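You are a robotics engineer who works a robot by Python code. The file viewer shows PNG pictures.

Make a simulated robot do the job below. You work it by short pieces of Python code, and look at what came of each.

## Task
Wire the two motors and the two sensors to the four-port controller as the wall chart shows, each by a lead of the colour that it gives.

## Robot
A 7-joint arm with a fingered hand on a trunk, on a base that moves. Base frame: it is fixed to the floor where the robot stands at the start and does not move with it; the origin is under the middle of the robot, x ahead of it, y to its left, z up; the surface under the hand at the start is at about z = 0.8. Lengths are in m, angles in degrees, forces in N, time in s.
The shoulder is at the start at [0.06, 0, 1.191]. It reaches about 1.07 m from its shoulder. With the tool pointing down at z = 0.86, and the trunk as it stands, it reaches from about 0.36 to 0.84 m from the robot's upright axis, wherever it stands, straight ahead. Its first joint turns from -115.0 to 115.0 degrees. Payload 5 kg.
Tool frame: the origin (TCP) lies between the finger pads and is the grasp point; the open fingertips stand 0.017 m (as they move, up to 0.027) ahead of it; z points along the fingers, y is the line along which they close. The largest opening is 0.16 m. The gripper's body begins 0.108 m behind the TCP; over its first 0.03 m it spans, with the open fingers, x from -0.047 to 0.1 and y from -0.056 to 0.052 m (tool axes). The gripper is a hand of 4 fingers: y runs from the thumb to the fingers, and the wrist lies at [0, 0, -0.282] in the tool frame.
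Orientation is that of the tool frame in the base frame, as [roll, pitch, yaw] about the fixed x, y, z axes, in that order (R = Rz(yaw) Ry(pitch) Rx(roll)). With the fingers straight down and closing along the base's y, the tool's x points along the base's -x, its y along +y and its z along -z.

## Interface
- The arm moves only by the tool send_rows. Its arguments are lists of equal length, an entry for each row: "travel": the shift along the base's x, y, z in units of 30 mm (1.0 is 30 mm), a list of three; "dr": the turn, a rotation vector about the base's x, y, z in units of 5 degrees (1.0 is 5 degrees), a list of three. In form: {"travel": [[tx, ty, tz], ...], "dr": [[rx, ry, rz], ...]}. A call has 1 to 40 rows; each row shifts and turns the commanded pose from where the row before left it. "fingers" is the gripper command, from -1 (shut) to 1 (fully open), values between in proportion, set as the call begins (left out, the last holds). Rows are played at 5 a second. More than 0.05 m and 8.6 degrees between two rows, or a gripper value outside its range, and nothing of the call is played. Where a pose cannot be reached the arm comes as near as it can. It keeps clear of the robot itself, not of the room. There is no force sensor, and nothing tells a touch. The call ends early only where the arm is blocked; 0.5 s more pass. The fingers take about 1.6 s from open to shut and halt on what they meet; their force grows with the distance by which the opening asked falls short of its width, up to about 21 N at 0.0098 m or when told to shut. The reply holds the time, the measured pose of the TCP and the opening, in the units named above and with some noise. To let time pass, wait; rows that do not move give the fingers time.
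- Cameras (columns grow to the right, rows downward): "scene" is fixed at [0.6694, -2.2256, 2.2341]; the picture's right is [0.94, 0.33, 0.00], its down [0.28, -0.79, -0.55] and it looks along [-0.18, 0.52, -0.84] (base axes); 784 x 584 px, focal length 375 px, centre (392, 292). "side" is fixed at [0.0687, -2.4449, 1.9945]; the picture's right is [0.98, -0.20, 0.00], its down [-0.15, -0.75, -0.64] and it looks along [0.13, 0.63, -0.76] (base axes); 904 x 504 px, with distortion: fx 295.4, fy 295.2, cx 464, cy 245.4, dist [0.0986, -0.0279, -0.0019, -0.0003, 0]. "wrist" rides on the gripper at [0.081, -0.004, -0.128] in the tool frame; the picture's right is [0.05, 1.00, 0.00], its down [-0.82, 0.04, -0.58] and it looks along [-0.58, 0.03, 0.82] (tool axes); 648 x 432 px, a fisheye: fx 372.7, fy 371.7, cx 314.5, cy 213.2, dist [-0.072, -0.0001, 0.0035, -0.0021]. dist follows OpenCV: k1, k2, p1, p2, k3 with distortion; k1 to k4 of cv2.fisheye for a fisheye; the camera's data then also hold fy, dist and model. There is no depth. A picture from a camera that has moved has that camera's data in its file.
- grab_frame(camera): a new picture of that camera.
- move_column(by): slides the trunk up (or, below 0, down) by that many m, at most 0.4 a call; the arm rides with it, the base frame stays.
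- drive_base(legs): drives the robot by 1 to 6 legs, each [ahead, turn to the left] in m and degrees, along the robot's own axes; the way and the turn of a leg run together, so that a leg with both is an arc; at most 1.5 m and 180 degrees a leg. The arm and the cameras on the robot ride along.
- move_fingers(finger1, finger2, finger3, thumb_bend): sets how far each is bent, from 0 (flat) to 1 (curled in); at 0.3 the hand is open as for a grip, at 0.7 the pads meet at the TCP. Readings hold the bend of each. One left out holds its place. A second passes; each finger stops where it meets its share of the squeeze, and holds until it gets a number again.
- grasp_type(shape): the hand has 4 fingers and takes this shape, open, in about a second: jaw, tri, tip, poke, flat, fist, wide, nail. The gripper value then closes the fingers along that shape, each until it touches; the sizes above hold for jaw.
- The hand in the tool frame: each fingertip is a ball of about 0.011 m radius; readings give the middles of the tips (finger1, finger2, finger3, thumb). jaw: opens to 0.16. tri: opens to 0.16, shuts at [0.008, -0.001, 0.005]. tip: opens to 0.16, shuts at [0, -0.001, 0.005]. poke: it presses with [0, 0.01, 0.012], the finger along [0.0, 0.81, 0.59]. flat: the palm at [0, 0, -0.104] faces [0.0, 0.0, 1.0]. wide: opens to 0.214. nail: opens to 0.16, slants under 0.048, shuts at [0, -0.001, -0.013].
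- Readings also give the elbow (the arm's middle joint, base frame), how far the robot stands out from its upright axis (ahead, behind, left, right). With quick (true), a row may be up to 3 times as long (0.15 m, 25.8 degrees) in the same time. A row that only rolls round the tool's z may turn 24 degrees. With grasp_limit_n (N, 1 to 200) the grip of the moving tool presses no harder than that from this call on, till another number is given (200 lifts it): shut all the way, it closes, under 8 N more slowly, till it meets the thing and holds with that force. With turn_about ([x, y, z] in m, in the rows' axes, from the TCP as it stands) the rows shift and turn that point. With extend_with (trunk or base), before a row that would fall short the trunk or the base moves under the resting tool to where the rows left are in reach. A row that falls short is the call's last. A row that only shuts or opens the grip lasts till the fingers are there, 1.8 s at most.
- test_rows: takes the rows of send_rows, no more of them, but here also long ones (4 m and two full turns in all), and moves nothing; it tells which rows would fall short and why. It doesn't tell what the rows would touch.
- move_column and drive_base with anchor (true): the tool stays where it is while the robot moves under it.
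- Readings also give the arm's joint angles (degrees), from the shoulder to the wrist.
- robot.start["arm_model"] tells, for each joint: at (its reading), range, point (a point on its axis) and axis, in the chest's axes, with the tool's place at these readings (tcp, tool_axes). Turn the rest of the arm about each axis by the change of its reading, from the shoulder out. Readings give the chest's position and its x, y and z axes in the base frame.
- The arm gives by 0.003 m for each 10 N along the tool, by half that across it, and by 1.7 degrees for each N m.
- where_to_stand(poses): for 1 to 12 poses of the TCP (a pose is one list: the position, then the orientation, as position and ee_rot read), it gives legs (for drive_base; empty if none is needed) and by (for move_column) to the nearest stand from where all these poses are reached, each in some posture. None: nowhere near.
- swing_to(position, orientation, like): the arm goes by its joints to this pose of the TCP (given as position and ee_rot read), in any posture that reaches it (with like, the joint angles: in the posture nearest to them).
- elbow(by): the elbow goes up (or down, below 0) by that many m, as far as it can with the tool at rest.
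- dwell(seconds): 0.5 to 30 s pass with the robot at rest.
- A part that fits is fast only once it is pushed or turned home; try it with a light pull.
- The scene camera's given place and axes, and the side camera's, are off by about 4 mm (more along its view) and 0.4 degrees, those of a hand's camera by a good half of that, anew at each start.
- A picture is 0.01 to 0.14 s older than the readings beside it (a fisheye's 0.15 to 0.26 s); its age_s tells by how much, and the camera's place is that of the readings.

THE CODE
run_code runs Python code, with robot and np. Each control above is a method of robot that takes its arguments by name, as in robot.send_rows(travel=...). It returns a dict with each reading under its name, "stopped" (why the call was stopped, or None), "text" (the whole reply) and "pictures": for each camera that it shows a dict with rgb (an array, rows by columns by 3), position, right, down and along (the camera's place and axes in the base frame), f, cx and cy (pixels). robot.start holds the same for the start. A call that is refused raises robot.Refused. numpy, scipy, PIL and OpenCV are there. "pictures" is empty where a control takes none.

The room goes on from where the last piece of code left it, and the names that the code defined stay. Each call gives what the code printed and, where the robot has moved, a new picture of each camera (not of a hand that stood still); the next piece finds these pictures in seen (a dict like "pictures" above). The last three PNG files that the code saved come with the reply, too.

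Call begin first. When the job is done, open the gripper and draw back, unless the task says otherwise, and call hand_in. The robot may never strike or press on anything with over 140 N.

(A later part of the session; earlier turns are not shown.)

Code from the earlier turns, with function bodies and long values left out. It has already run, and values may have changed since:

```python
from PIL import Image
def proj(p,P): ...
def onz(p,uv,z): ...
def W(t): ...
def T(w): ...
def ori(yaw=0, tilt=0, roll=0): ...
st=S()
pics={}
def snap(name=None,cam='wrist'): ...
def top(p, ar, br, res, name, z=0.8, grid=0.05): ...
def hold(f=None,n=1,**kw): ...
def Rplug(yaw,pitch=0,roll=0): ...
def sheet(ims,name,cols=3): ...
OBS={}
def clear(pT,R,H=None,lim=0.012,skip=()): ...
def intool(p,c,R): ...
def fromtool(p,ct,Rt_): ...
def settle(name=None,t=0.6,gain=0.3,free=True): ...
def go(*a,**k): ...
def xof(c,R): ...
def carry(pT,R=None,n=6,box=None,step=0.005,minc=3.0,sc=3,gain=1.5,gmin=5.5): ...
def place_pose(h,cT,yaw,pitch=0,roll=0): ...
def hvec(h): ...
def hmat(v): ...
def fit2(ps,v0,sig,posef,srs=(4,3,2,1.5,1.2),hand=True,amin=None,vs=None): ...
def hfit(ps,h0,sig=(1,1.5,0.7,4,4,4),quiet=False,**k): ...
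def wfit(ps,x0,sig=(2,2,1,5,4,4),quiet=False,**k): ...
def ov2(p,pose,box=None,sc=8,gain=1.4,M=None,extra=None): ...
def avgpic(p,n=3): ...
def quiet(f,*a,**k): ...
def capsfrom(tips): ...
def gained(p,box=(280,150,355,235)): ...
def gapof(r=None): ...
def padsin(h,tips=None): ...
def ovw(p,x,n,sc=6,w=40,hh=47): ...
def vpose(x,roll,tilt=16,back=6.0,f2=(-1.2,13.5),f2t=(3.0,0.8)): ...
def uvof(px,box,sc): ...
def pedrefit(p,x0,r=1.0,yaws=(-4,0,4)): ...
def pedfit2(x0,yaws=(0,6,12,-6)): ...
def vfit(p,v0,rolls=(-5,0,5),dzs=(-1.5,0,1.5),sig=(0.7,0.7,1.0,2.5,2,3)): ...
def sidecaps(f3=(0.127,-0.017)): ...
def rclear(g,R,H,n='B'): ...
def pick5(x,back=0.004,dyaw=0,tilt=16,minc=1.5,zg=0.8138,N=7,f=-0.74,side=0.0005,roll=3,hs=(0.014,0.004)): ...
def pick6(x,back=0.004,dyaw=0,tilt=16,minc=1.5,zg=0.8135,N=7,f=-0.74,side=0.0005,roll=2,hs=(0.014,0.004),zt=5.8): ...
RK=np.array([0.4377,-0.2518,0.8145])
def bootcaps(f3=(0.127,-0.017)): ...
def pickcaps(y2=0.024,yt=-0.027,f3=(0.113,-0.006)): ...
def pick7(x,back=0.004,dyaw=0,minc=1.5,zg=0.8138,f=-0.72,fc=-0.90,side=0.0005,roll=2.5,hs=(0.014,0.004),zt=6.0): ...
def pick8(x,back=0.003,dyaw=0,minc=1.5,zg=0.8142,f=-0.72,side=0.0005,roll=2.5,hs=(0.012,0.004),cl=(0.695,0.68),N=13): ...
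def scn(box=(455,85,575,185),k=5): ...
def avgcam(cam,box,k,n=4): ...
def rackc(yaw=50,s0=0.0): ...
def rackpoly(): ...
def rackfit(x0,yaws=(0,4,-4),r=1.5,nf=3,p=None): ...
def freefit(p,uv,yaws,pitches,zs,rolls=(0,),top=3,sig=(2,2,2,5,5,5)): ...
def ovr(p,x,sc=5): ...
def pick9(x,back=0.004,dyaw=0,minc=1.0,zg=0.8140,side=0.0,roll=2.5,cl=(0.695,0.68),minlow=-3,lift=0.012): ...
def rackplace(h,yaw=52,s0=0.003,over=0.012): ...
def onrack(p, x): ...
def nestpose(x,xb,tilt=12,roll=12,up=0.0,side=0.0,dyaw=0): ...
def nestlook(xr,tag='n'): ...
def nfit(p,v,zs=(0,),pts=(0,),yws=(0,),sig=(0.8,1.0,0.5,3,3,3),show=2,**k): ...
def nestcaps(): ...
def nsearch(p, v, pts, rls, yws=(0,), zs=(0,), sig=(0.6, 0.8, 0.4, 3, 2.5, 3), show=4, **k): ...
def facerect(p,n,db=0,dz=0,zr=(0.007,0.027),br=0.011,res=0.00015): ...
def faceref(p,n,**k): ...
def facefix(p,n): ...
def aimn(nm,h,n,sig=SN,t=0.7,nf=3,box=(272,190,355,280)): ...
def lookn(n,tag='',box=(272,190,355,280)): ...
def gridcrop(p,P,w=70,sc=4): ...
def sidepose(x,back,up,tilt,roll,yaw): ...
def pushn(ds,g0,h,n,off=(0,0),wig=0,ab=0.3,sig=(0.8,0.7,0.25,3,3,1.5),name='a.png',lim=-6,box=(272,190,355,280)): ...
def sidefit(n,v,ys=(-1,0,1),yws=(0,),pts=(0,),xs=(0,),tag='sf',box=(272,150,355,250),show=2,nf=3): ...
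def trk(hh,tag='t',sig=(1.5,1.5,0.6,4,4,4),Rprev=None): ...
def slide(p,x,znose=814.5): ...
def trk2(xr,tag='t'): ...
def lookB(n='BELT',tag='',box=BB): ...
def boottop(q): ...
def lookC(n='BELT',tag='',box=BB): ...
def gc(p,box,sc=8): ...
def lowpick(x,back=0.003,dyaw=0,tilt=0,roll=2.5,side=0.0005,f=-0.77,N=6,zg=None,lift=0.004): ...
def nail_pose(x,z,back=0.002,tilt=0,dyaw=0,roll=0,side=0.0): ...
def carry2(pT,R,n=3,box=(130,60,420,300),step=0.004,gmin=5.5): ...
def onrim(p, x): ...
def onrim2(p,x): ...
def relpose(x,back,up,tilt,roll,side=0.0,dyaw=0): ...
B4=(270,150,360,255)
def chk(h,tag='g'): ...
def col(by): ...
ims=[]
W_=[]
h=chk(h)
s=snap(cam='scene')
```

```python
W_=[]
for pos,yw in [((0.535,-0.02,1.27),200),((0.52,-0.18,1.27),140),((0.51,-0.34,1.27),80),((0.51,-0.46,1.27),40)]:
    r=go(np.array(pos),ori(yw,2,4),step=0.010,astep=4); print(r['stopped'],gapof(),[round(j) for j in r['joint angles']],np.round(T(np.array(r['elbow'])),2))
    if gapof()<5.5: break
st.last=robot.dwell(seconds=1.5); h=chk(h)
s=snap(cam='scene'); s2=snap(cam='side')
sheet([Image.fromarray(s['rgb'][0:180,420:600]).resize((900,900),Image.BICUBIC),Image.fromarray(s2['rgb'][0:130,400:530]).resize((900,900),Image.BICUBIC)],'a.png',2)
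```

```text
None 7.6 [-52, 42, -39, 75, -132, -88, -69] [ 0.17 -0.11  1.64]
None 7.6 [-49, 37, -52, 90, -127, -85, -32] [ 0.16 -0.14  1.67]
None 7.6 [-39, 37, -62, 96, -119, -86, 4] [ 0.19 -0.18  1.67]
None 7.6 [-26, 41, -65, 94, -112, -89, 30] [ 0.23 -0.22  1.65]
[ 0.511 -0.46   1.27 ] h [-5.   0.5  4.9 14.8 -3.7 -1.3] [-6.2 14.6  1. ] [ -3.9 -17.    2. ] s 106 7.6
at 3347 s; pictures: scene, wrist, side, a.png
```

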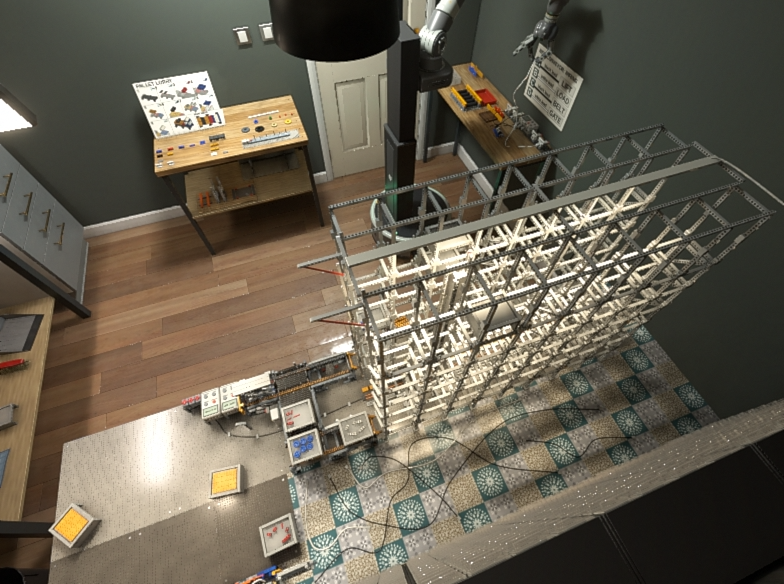

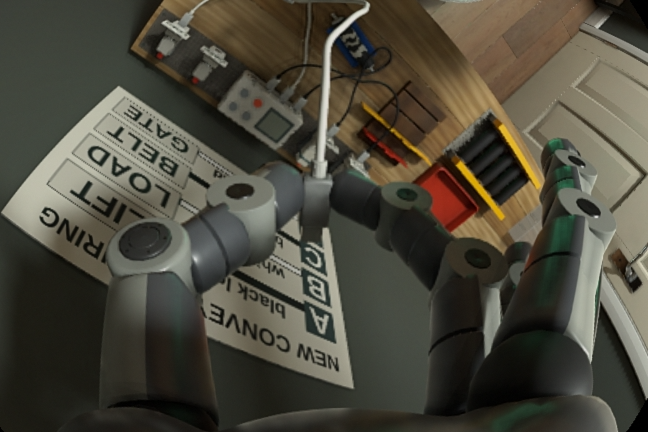

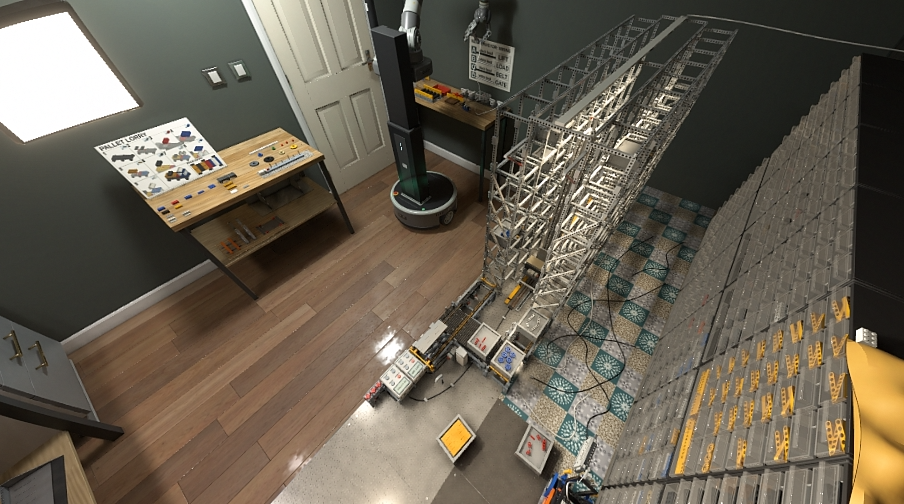

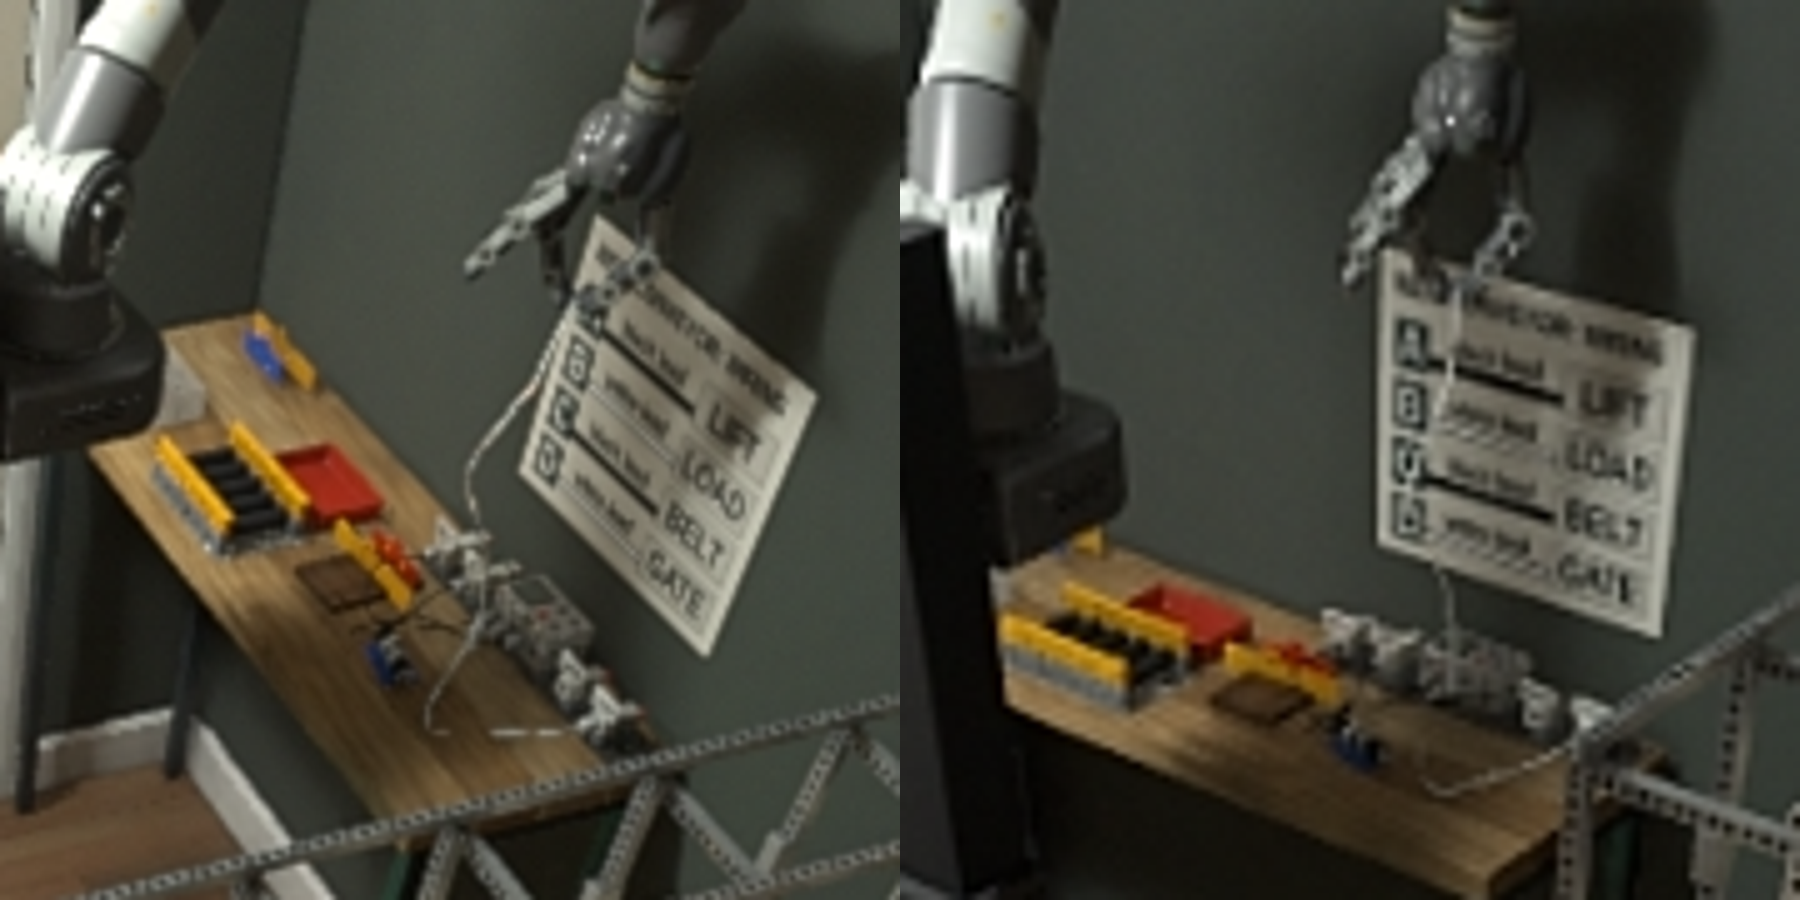

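```python
for n in ['roller','cradle','axle','yel','pallet','plate']: print(n,np.round(OBS[n][0]-OBS[n][1],3),np.round(OBS[n][0]+OBS[n][1],3))
top(gained(pics['svC']),(0.32,0.66),(-0.62,-0.2),0.0005,'a.png',z=0.81)
top(gained(pics['svLIFT']),(0.32,0.66),(-0.52,-0.1),0.0005,'b.png',z=0.81)
top(gained(chk.p),(0.32,0.66),(-0.62,-0.2),0.0005,'c.png',z=0.81)
```

```text
roller [ 0.45  -0.422  0.8  ] [ 0.474 -0.326  0.834]
cradle [ 0.44  -0.414  0.8  ] [ 0.484 -0.338  0.818]
axle [ 0.459 -0.435  0.818] [ 0.465 -0.313  0.826]
yel [ 0.521 -0.292  0.8  ] [ 0.529 -0.11   0.837]
pallet [ 0.435 -0.248  0.8  ] [ 0.565 -0.146  0.814]
plate [ 0.609 -0.65   0.8  ] [ 0.69  -0.175  0.806]
at 3347 s; pictures: a.png, b.png, c.png
```

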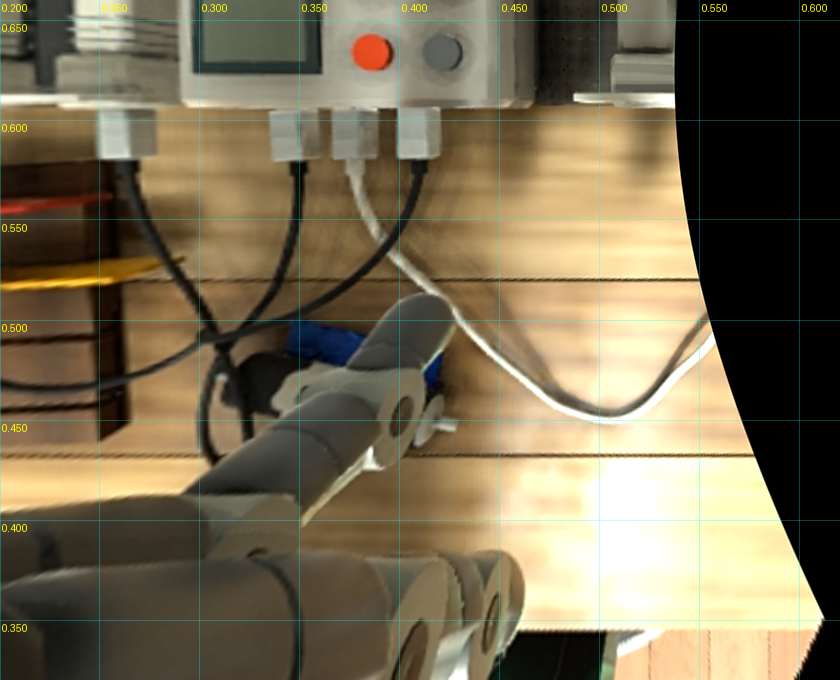

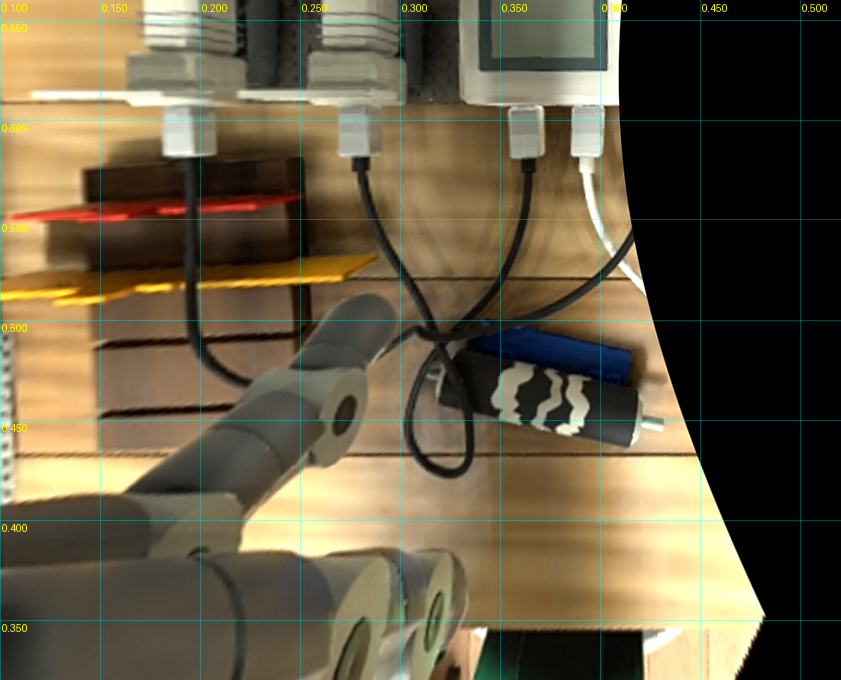

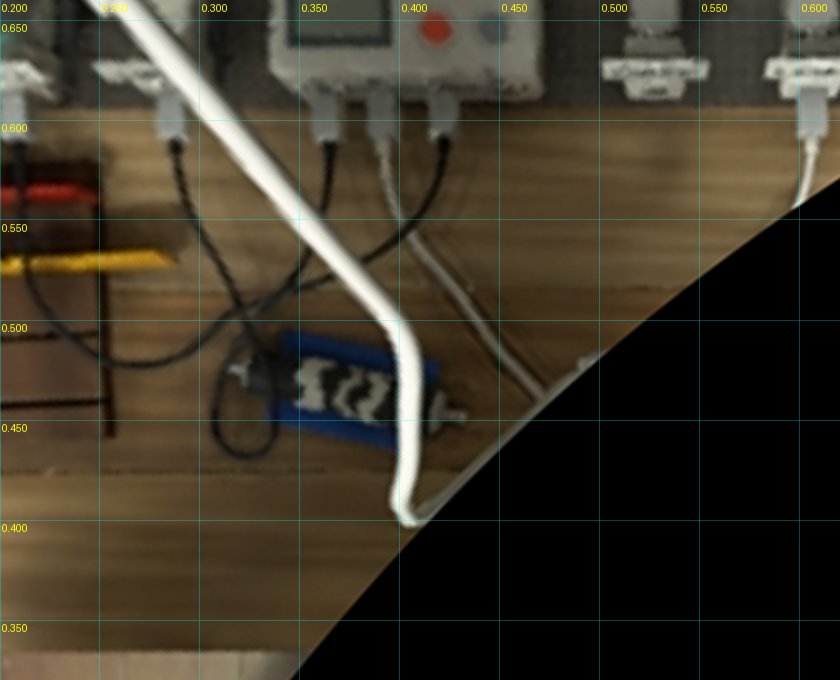

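```python
def views(name='a.png'):
    s=snap(cam='scene'); s2=snap(cam='side')
    return [Image.fromarray(s['rgb'][60:180,460:580]).resize((480,480),Image.BICUBIC),Image.fromarray(s2['rgb'][40:130,425:515]).resize((480,480),Image.BICUBIC)]
V=[]
go(np.array([0.48,-0.485,1.27]),ori(70,0,3),step=0.008,astep=3); st.last=robot.dwell(seconds=1)
col(-0.07); col(-0.055); V+=views()
go(np.array([0.46,-0.455,1.145]),step=0.005); col(-0.05)
go(np.array([0.44,-0.41,1.095]),step=0.005); col(-0.055); V+=views()
h=chk(h); sheet(V,'a.png',4)
```

```text
col None [-0.1 -0.9  0.7] 7.6 [-0.91, 0.08]
col None [-0.3 -0.2  1.2] 7.6 [-0.855, 0.135]
col None [ 0.3  0.3 -0.3] 7.6 [-0.805, 0.185]
col None [-0.3 -1.4  0.9] 7.6 [-0.75, 0.24]
[ 0.44  -0.411  1.04 ] h [-5.2  0.9  4.8 13.9 -3.7 -1.4] [-6.4 14.2  0.9] [ -4.1 -17.3   1.9] s 92 7.6
at 3362 s; pictures: scene, wrist, side, a.png
```

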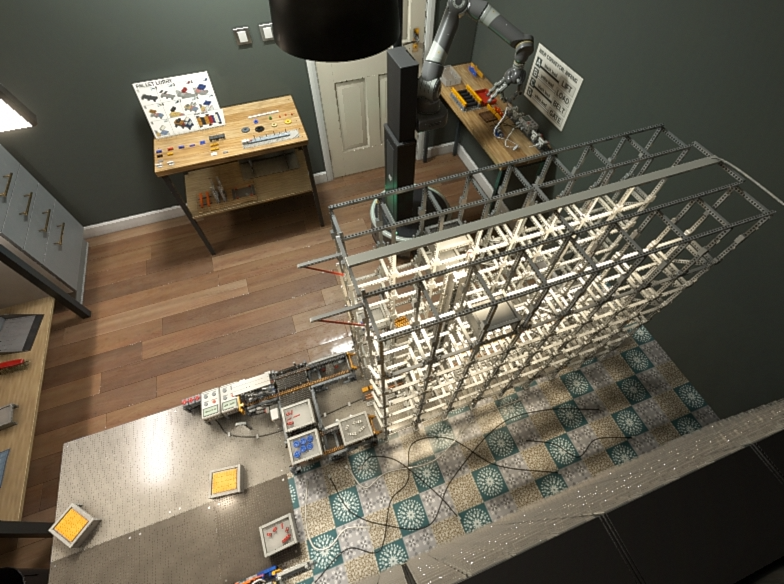

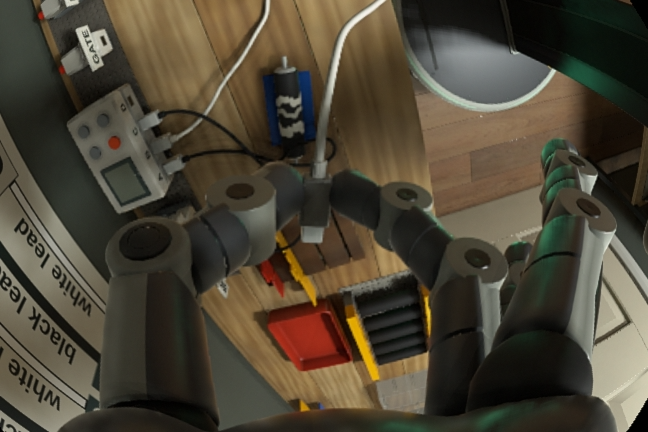

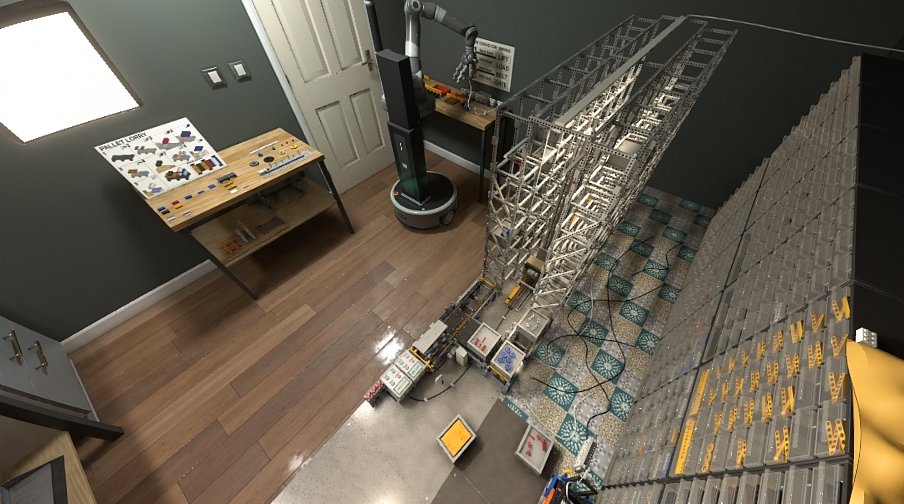

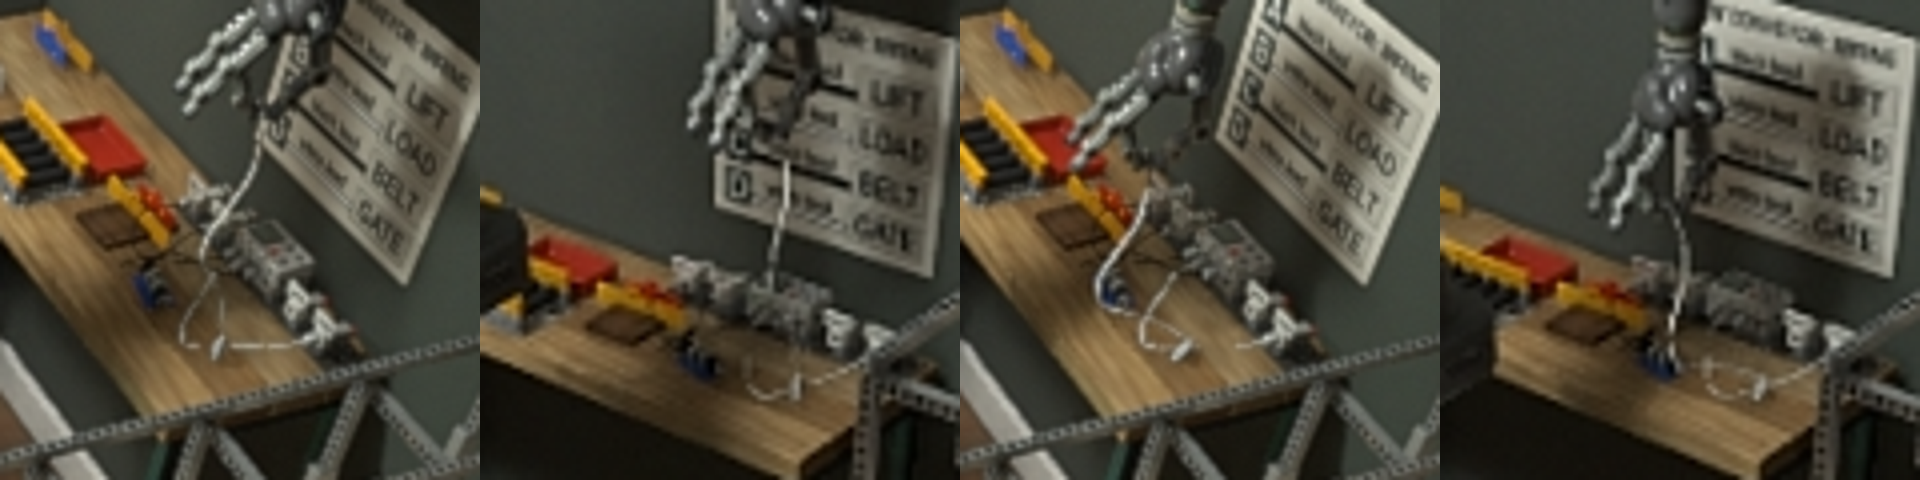

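```python
V=[]
go(np.array([0.435,-0.345,1.04]),step=0.005); col(-0.05); V+=views()
go(np.array([0.44,-0.285,0.925]),ori(72,-5,3),step=0.005); V+=views()
h=chk(h); sheet(V,'a.png',4)
top(gained(chk.p),(0.30,0.60),(-0.55,-0.15),0.0005,'b.png',z=0.81)
```

```text
col None [ 2.2 -0.7  0.4] 7.6 [-0.7, 0.29]
[ 0.44  -0.286  0.925] h [-4.7  0.5  4.8 21.8 -3.7 -3.1] [-5.8 14.6  1.9] [ -3.3 -16.9   2. ] s 105 7.6
at 3371 s; pictures: scene, wrist, side, a.png, b.png
```

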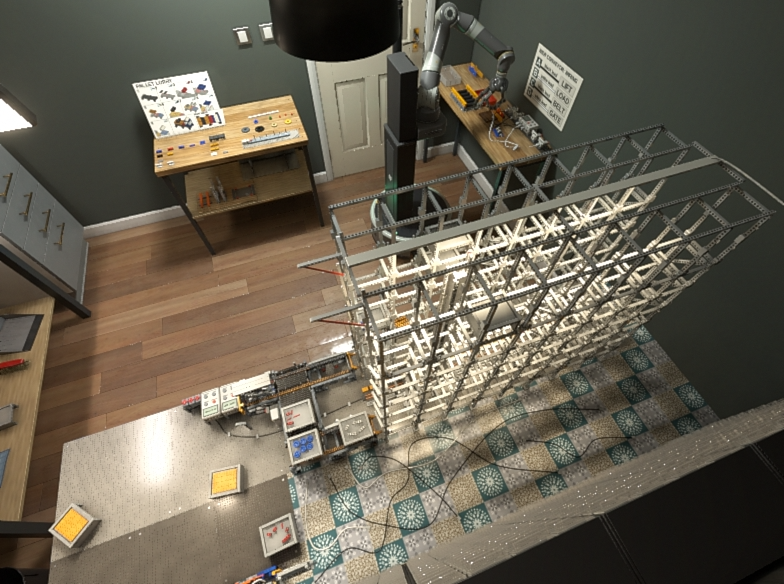

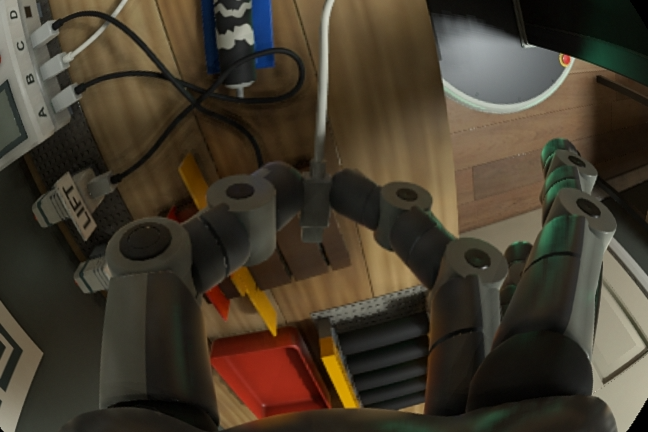

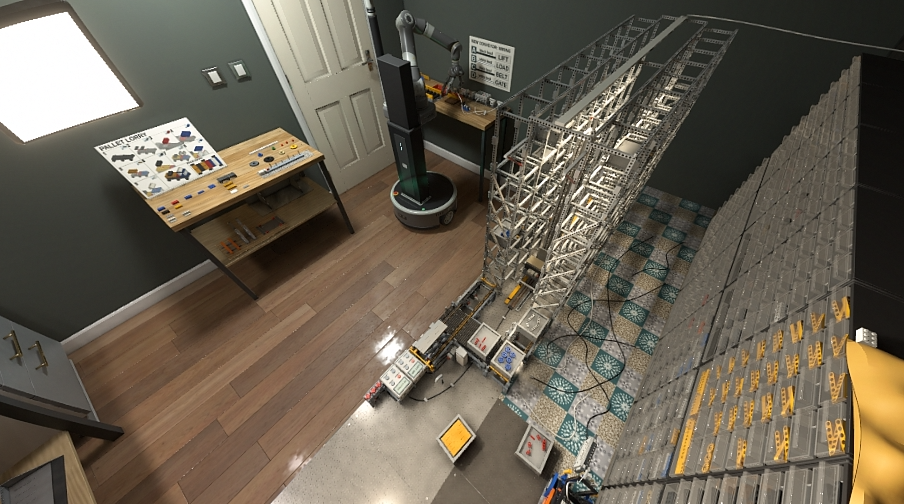

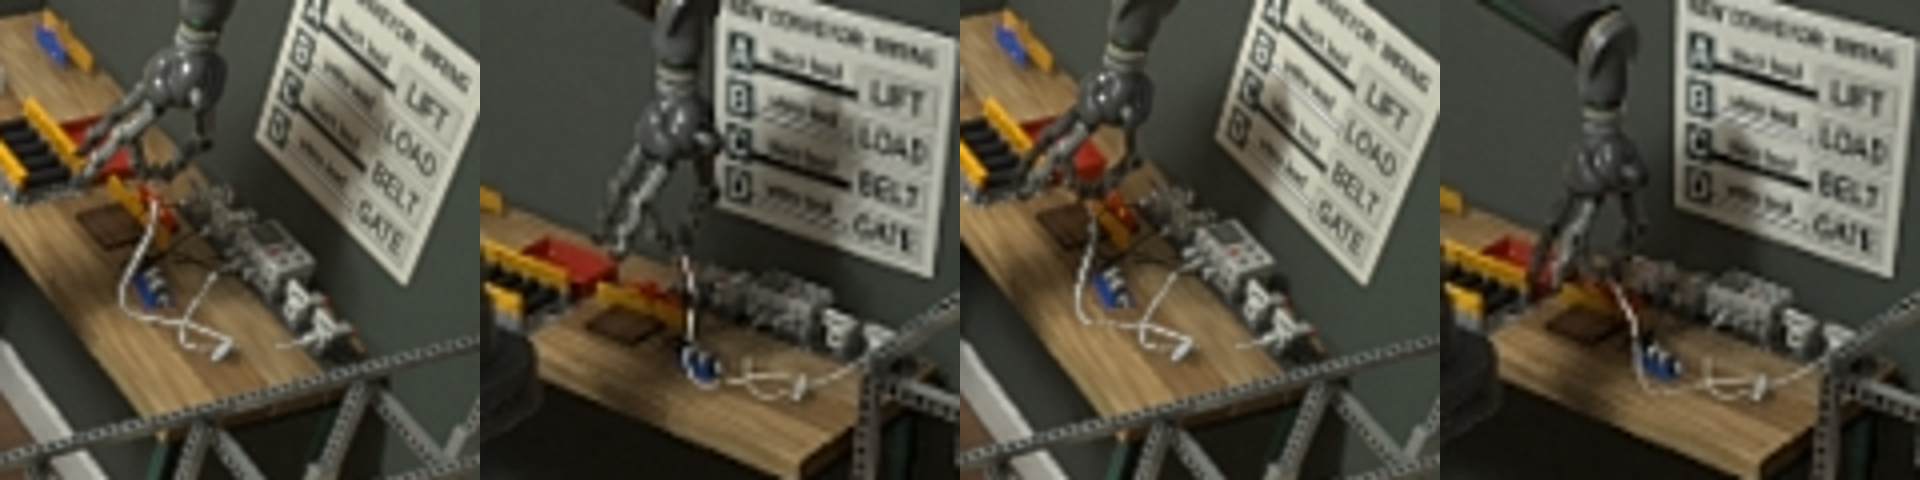

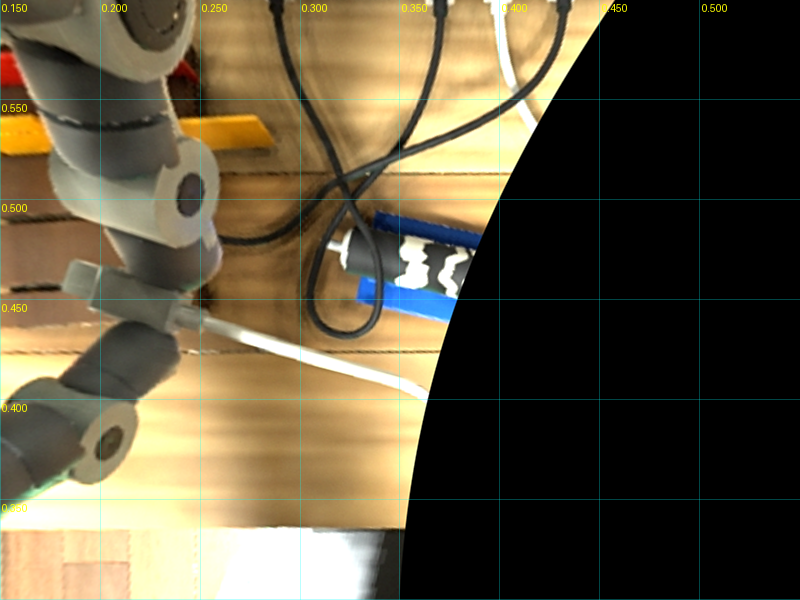

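```python
go(np.array([0.425,-0.262,0.868]),ori(72,-12,3),step=0.005,astep=2)
h=chk(h); p=chk.p
print(np.round(p['dev'],1))
c=proj(p,W(RK)).astype(int); print(c)
sheet([ov2(gained(p),fromtool(p,*h),box=(c[0]-70,c[1]-70,c[0]+90,c[1]+110),sc=5,gain=1.0,extra=[np.array(rackpoly())]),gc(p,(c[0]-40,c[1]-40,c[0]+40,c[1]+50),9)],'a.png',2)
```

```text
[ 0.425 -0.263  0.869] h [-3.8  0.1  4.7 29.3 -2.3 -3.5] [-4.5 15.2  2.1] [ -2.6 -16.4   1.9] s 109 7.6
[ 0.9 -1.7  1.4]
[292 184]
at 3375 s; pictures: scene, wrist, side, a.png
```

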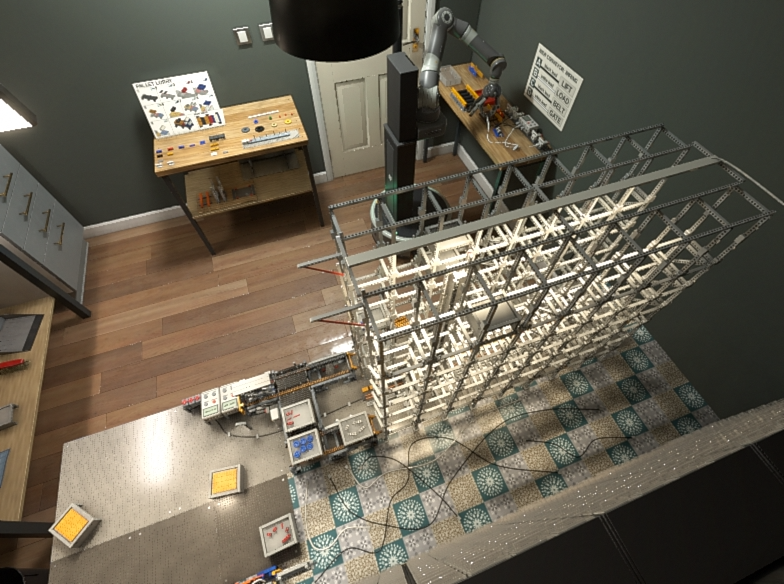

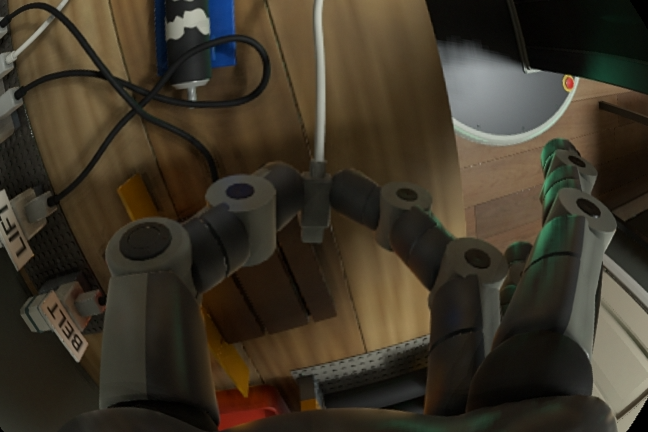

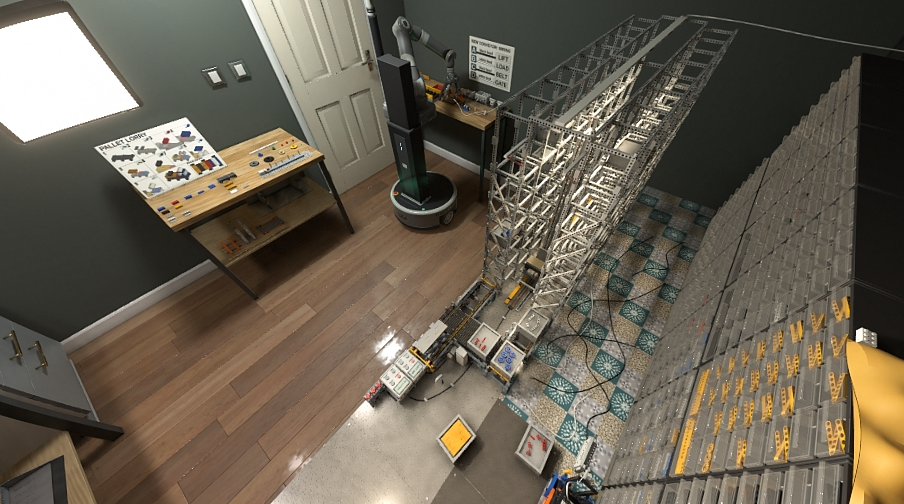

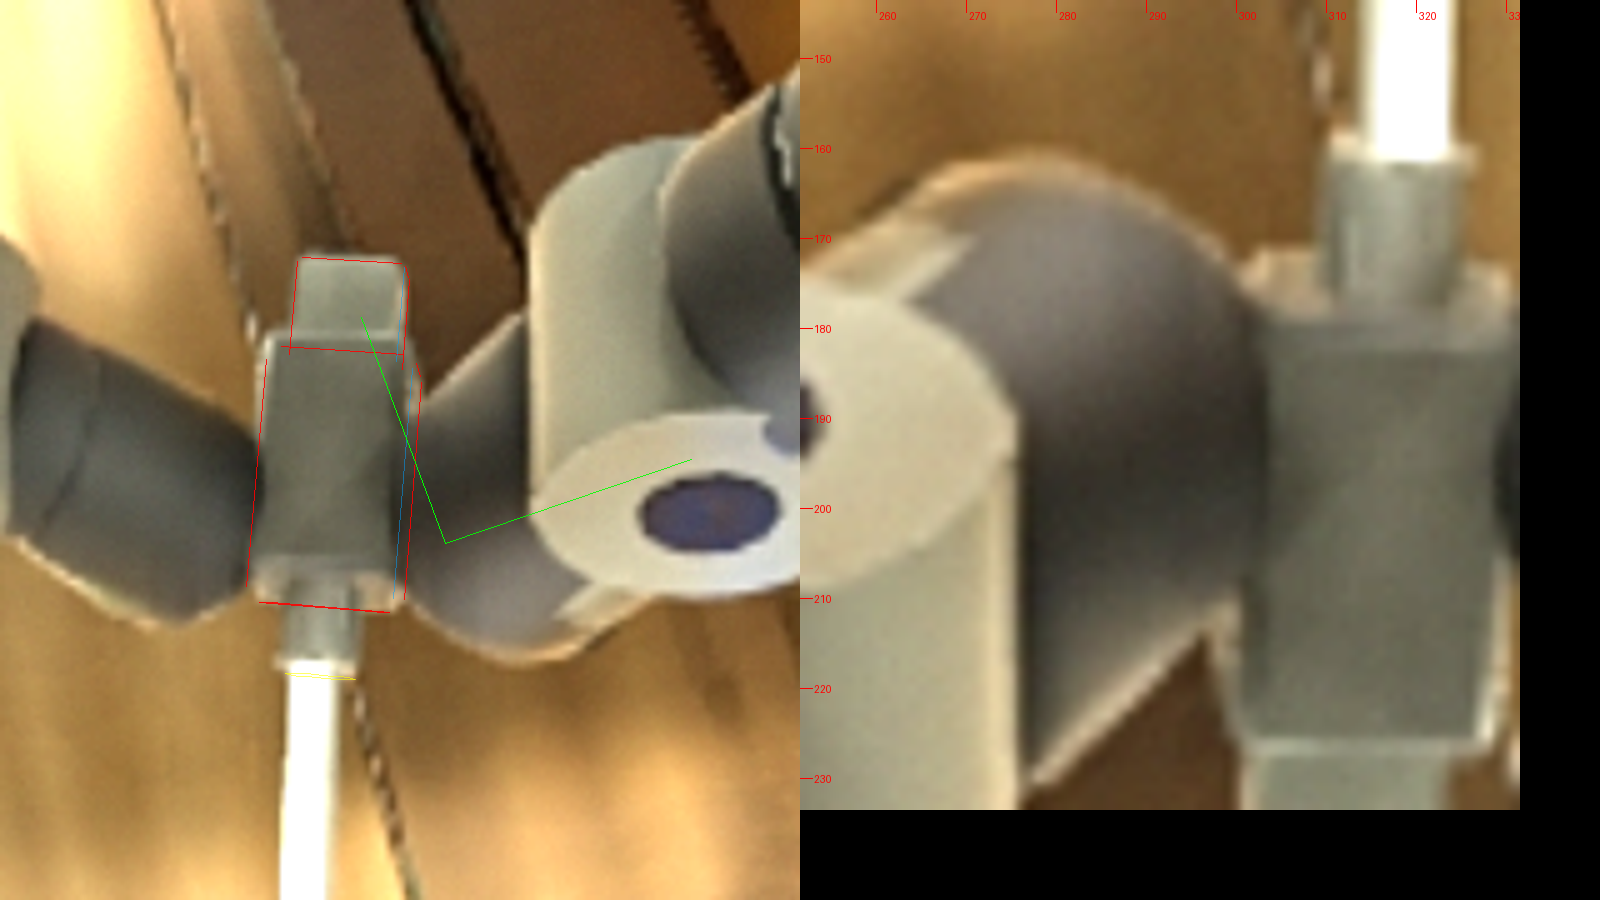

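```python
RK=np.array([0.4400,-0.2525,0.8145]); c_,hh_,Rb=OBS['pallet']; OBS['pallet']=(c_+[0.0023,-0.0007,0],hh_,Rb)
h=hmat([-5.3,0.1,5.0,13,-3.7,-1.5]); h=hfit([gained(p)],h,sig=(0.7,0.7,0.2,0.7,1.5,1))
yw=65; u=np.array([np.cos(np.radians(yw)),np.sin(np.radians(yw)),0]); cP=rackc(yw,0.001)+[0.001,0,0]
g,R=place_pose(h,cP,yw,2); print(clear(g,R,capsfrom(st.last['fingertips'])),clear(g+[0,0,0.006],R,capsfrom(st.last['fingertips'])))
carry2(g+u*0.012+[0,0,0.014],R,n=2,step=0.004)
go(g+[0,0,0.009],R,step=0.003)
p=avgpic(settle('g',gain=0,free=False),3); h=hfit([gained(p)],h,sig=(0.7,0.7,0.2,0.7,1.5,1)); x=xof(*fromtool(p,*h)); print(np.round(x,1),np.round(cP*1000,1))
sheet([ovr(p,x,6),Image.fromarray(gained(p)['rgb']).rotate(180)],'a.png',2)
```

```text
hand xyz,pitch,yaw,roll [-5.57  0.12  4.95 13.29 -2.44 -2.25] sd [0.17 0.07 0.19 0.54 0.29 0.8 ] n 29 med 0.34
{'f2/table': 8.1, 'th/table': 6.7, 'f2/pallet': 0.7, 'th/pallet': -5.7} {'f2/pallet': 4.9, 'th/pallet': 0.2}
gaps [np.float64(7.6), np.float64(7.6)]
g T [ 0.4464 -0.2471  0.8344] dev [ 1.8 -1.  -0.6] rot [ 0.3 -0.1 -0.1] f2 [0.0002, 0.0155, 0.0056] th [0.0004, -0.0161, 0.0038] J [-58, 52, -61, 110, -119, -66, 18]
hand xyz,pitch,yaw,roll [-5.34  0.74  4.89 13.97 -3.05 -2.82] sd [0.16 0.08 0.19 0.53 0.31 0.88] n 26 med 0.23
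[ 447.2 -242.7  828.6   64.3    3.    -0.5] [ 446.  -241.8  820. ]
at 3380 s; pictures: scene, wrist, side, a.png
```

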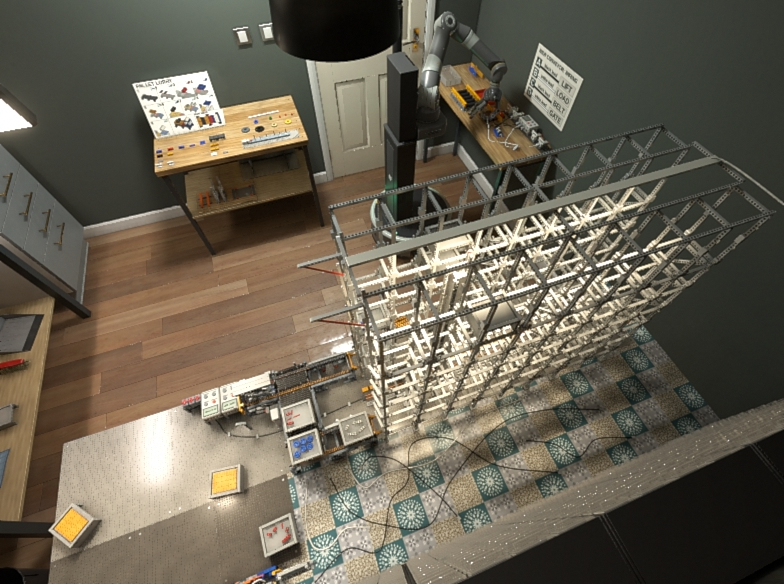

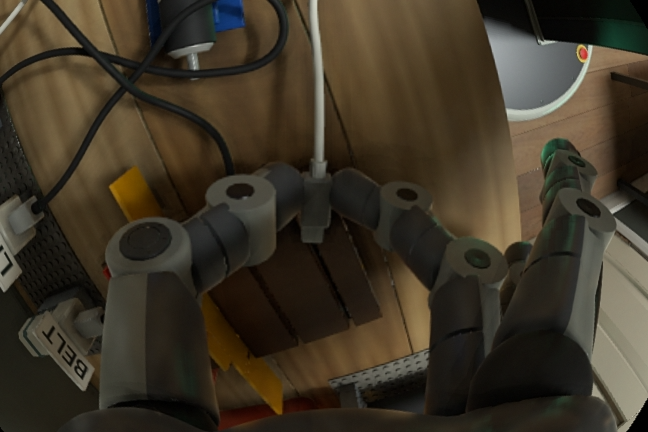

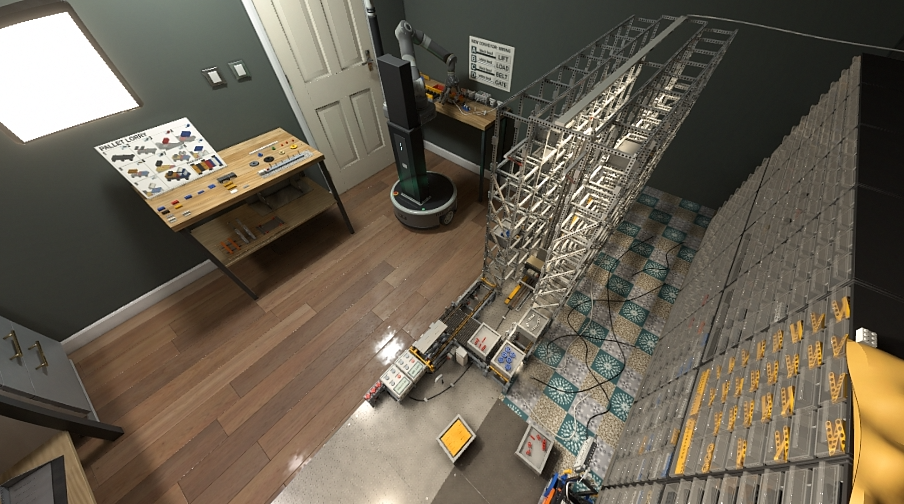

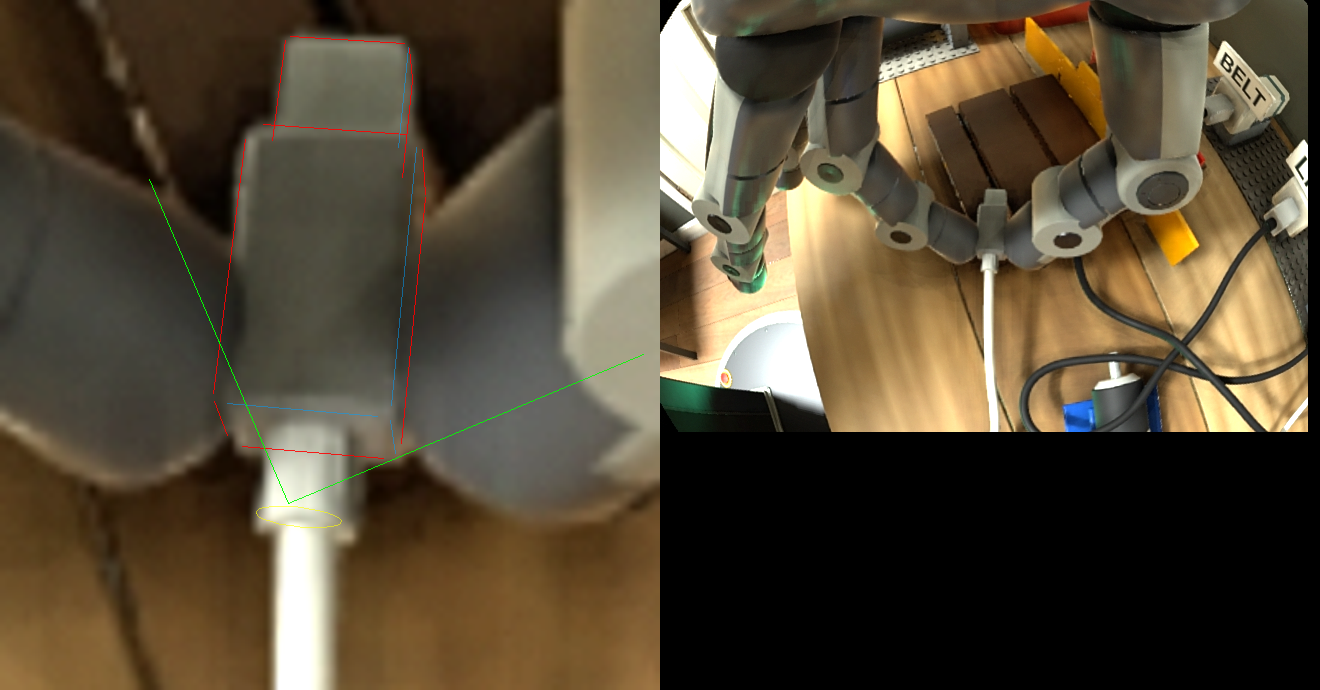

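```python
go(T(st.p)+[0,0.0008,-0.003],step=0.001); ims=[]
p=settle('g',gain=0,free=False); x=xof(*fromtool(p,*h))
for f in (-0.82,-0.79,-0.75):
    hold(f,3,grasp_limit_n=200); print(gapof())
    p=avgpic(quiet(settle,'g',gain=0,free=False),2); ims.append(ovr(p,x))
sheet(ims,'a.png',3)
```

```text
g T [ 0.4455 -0.2473  0.8349] dev [ 0.9 -2.1  2.9] rot [ 0.3 -0.4 -0.1] f2 [0.0002, 0.0155, 0.0056] th [0.0004, -0.0161, 0.0038] J [-58, 52, -61, 110, -118, -66, 18]
13.9
16.6
19.2
at 3387 s; pictures: scene, wrist, side, a.png
```

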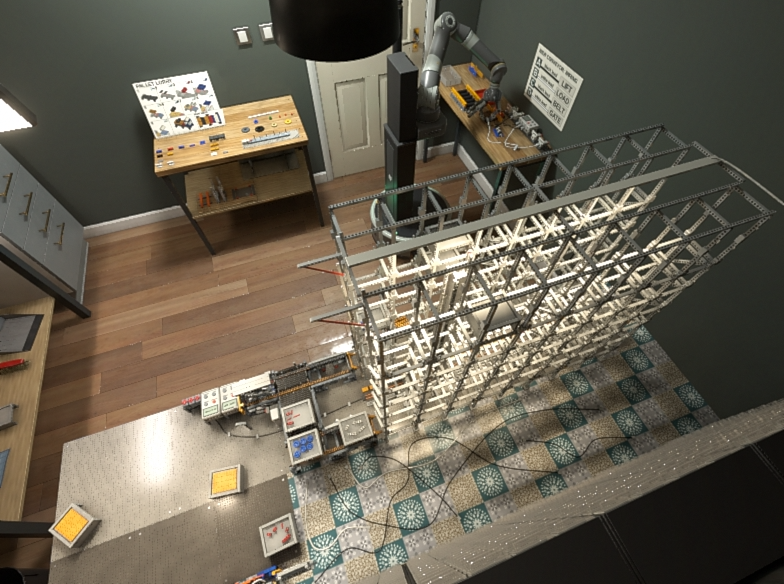

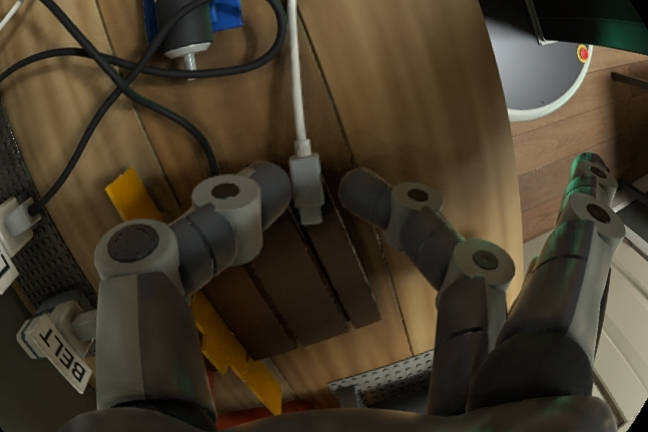

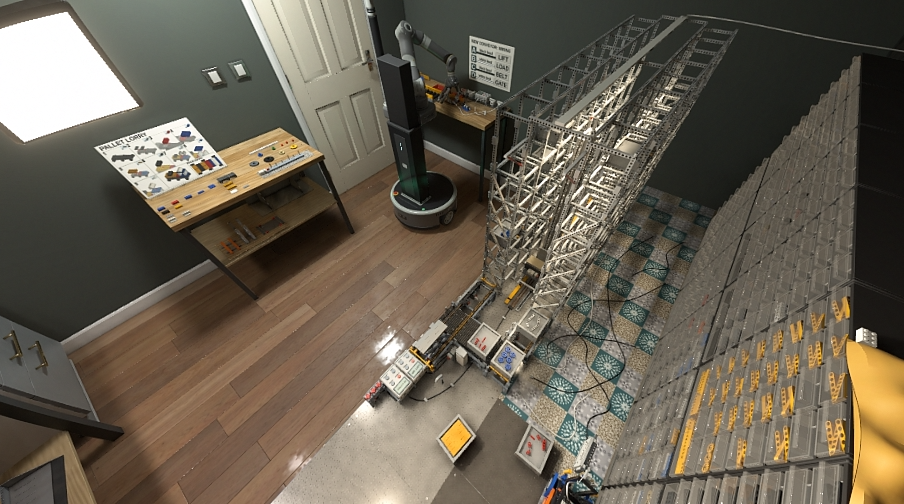

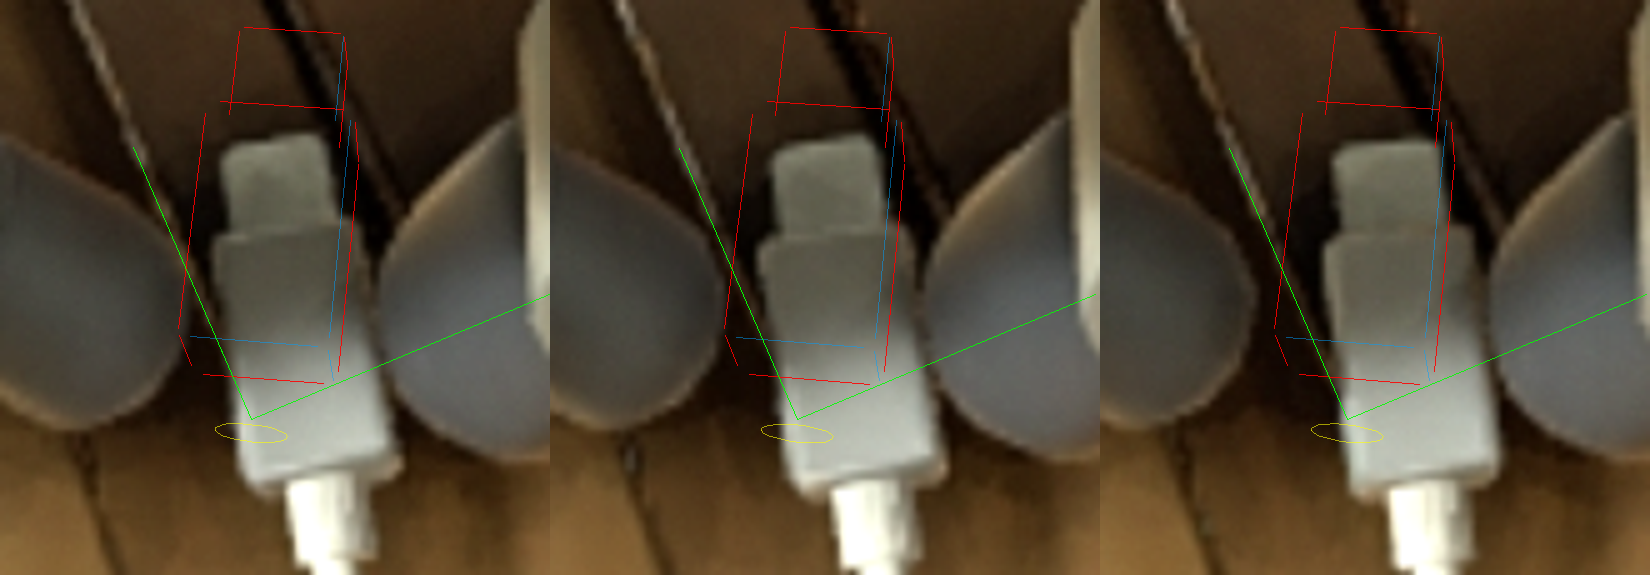

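```python
x=freefit(p,(307,180),(72,77),(0,8,16),(820,823),rolls=(0,),top=4)
print(np.round(p['dev'],1))
x2=wfit([gained(p)],np.r_[T(onz(p,proj(p,W(x[:3]/1000)),0.8205))*1000,x[3:]],sig=(1,1,0.1,3,3,3),srs=(2,1.5,1.2))
hh=intool(p,W(x2[:3]/1000),Rplug(*x2[3:])); print(np.round(hvec(hh),1),*padsin(hh))
sheet([ovr(p,x,6),ovr(p,x2,6)],'a.png',2)
```

```text
s 195 n 64 [ 446.4 -252.7  823.9   76.5    9.6    1.6]
  s 161 n 53 [ 446.4 -252.5  823.5   76.5   10.4    1.7]
  s 159 n 59 [ 446.5 -252.7  823.9   76.2    9.1   -0.9]
  s 155 n 49 [ 446.5 -251.9  822.1   76.2   16.6    2.2]
[ 0.3 -2.5 -0. ]
world abz,yaw,pitch,roll [ 446.69 -251.04  820.52   76.42   12.16    2.76] sd [0.04 0.1  0.1  0.19 1.49 0.53] n 53 med 0.18
[ 0.1 -3.4 11.5 22.8  9.2  2.5] [ 5.7 24.1  3.5] [  0.1 -18.5   8.7]
at 3387 s; pictures: a.png
```

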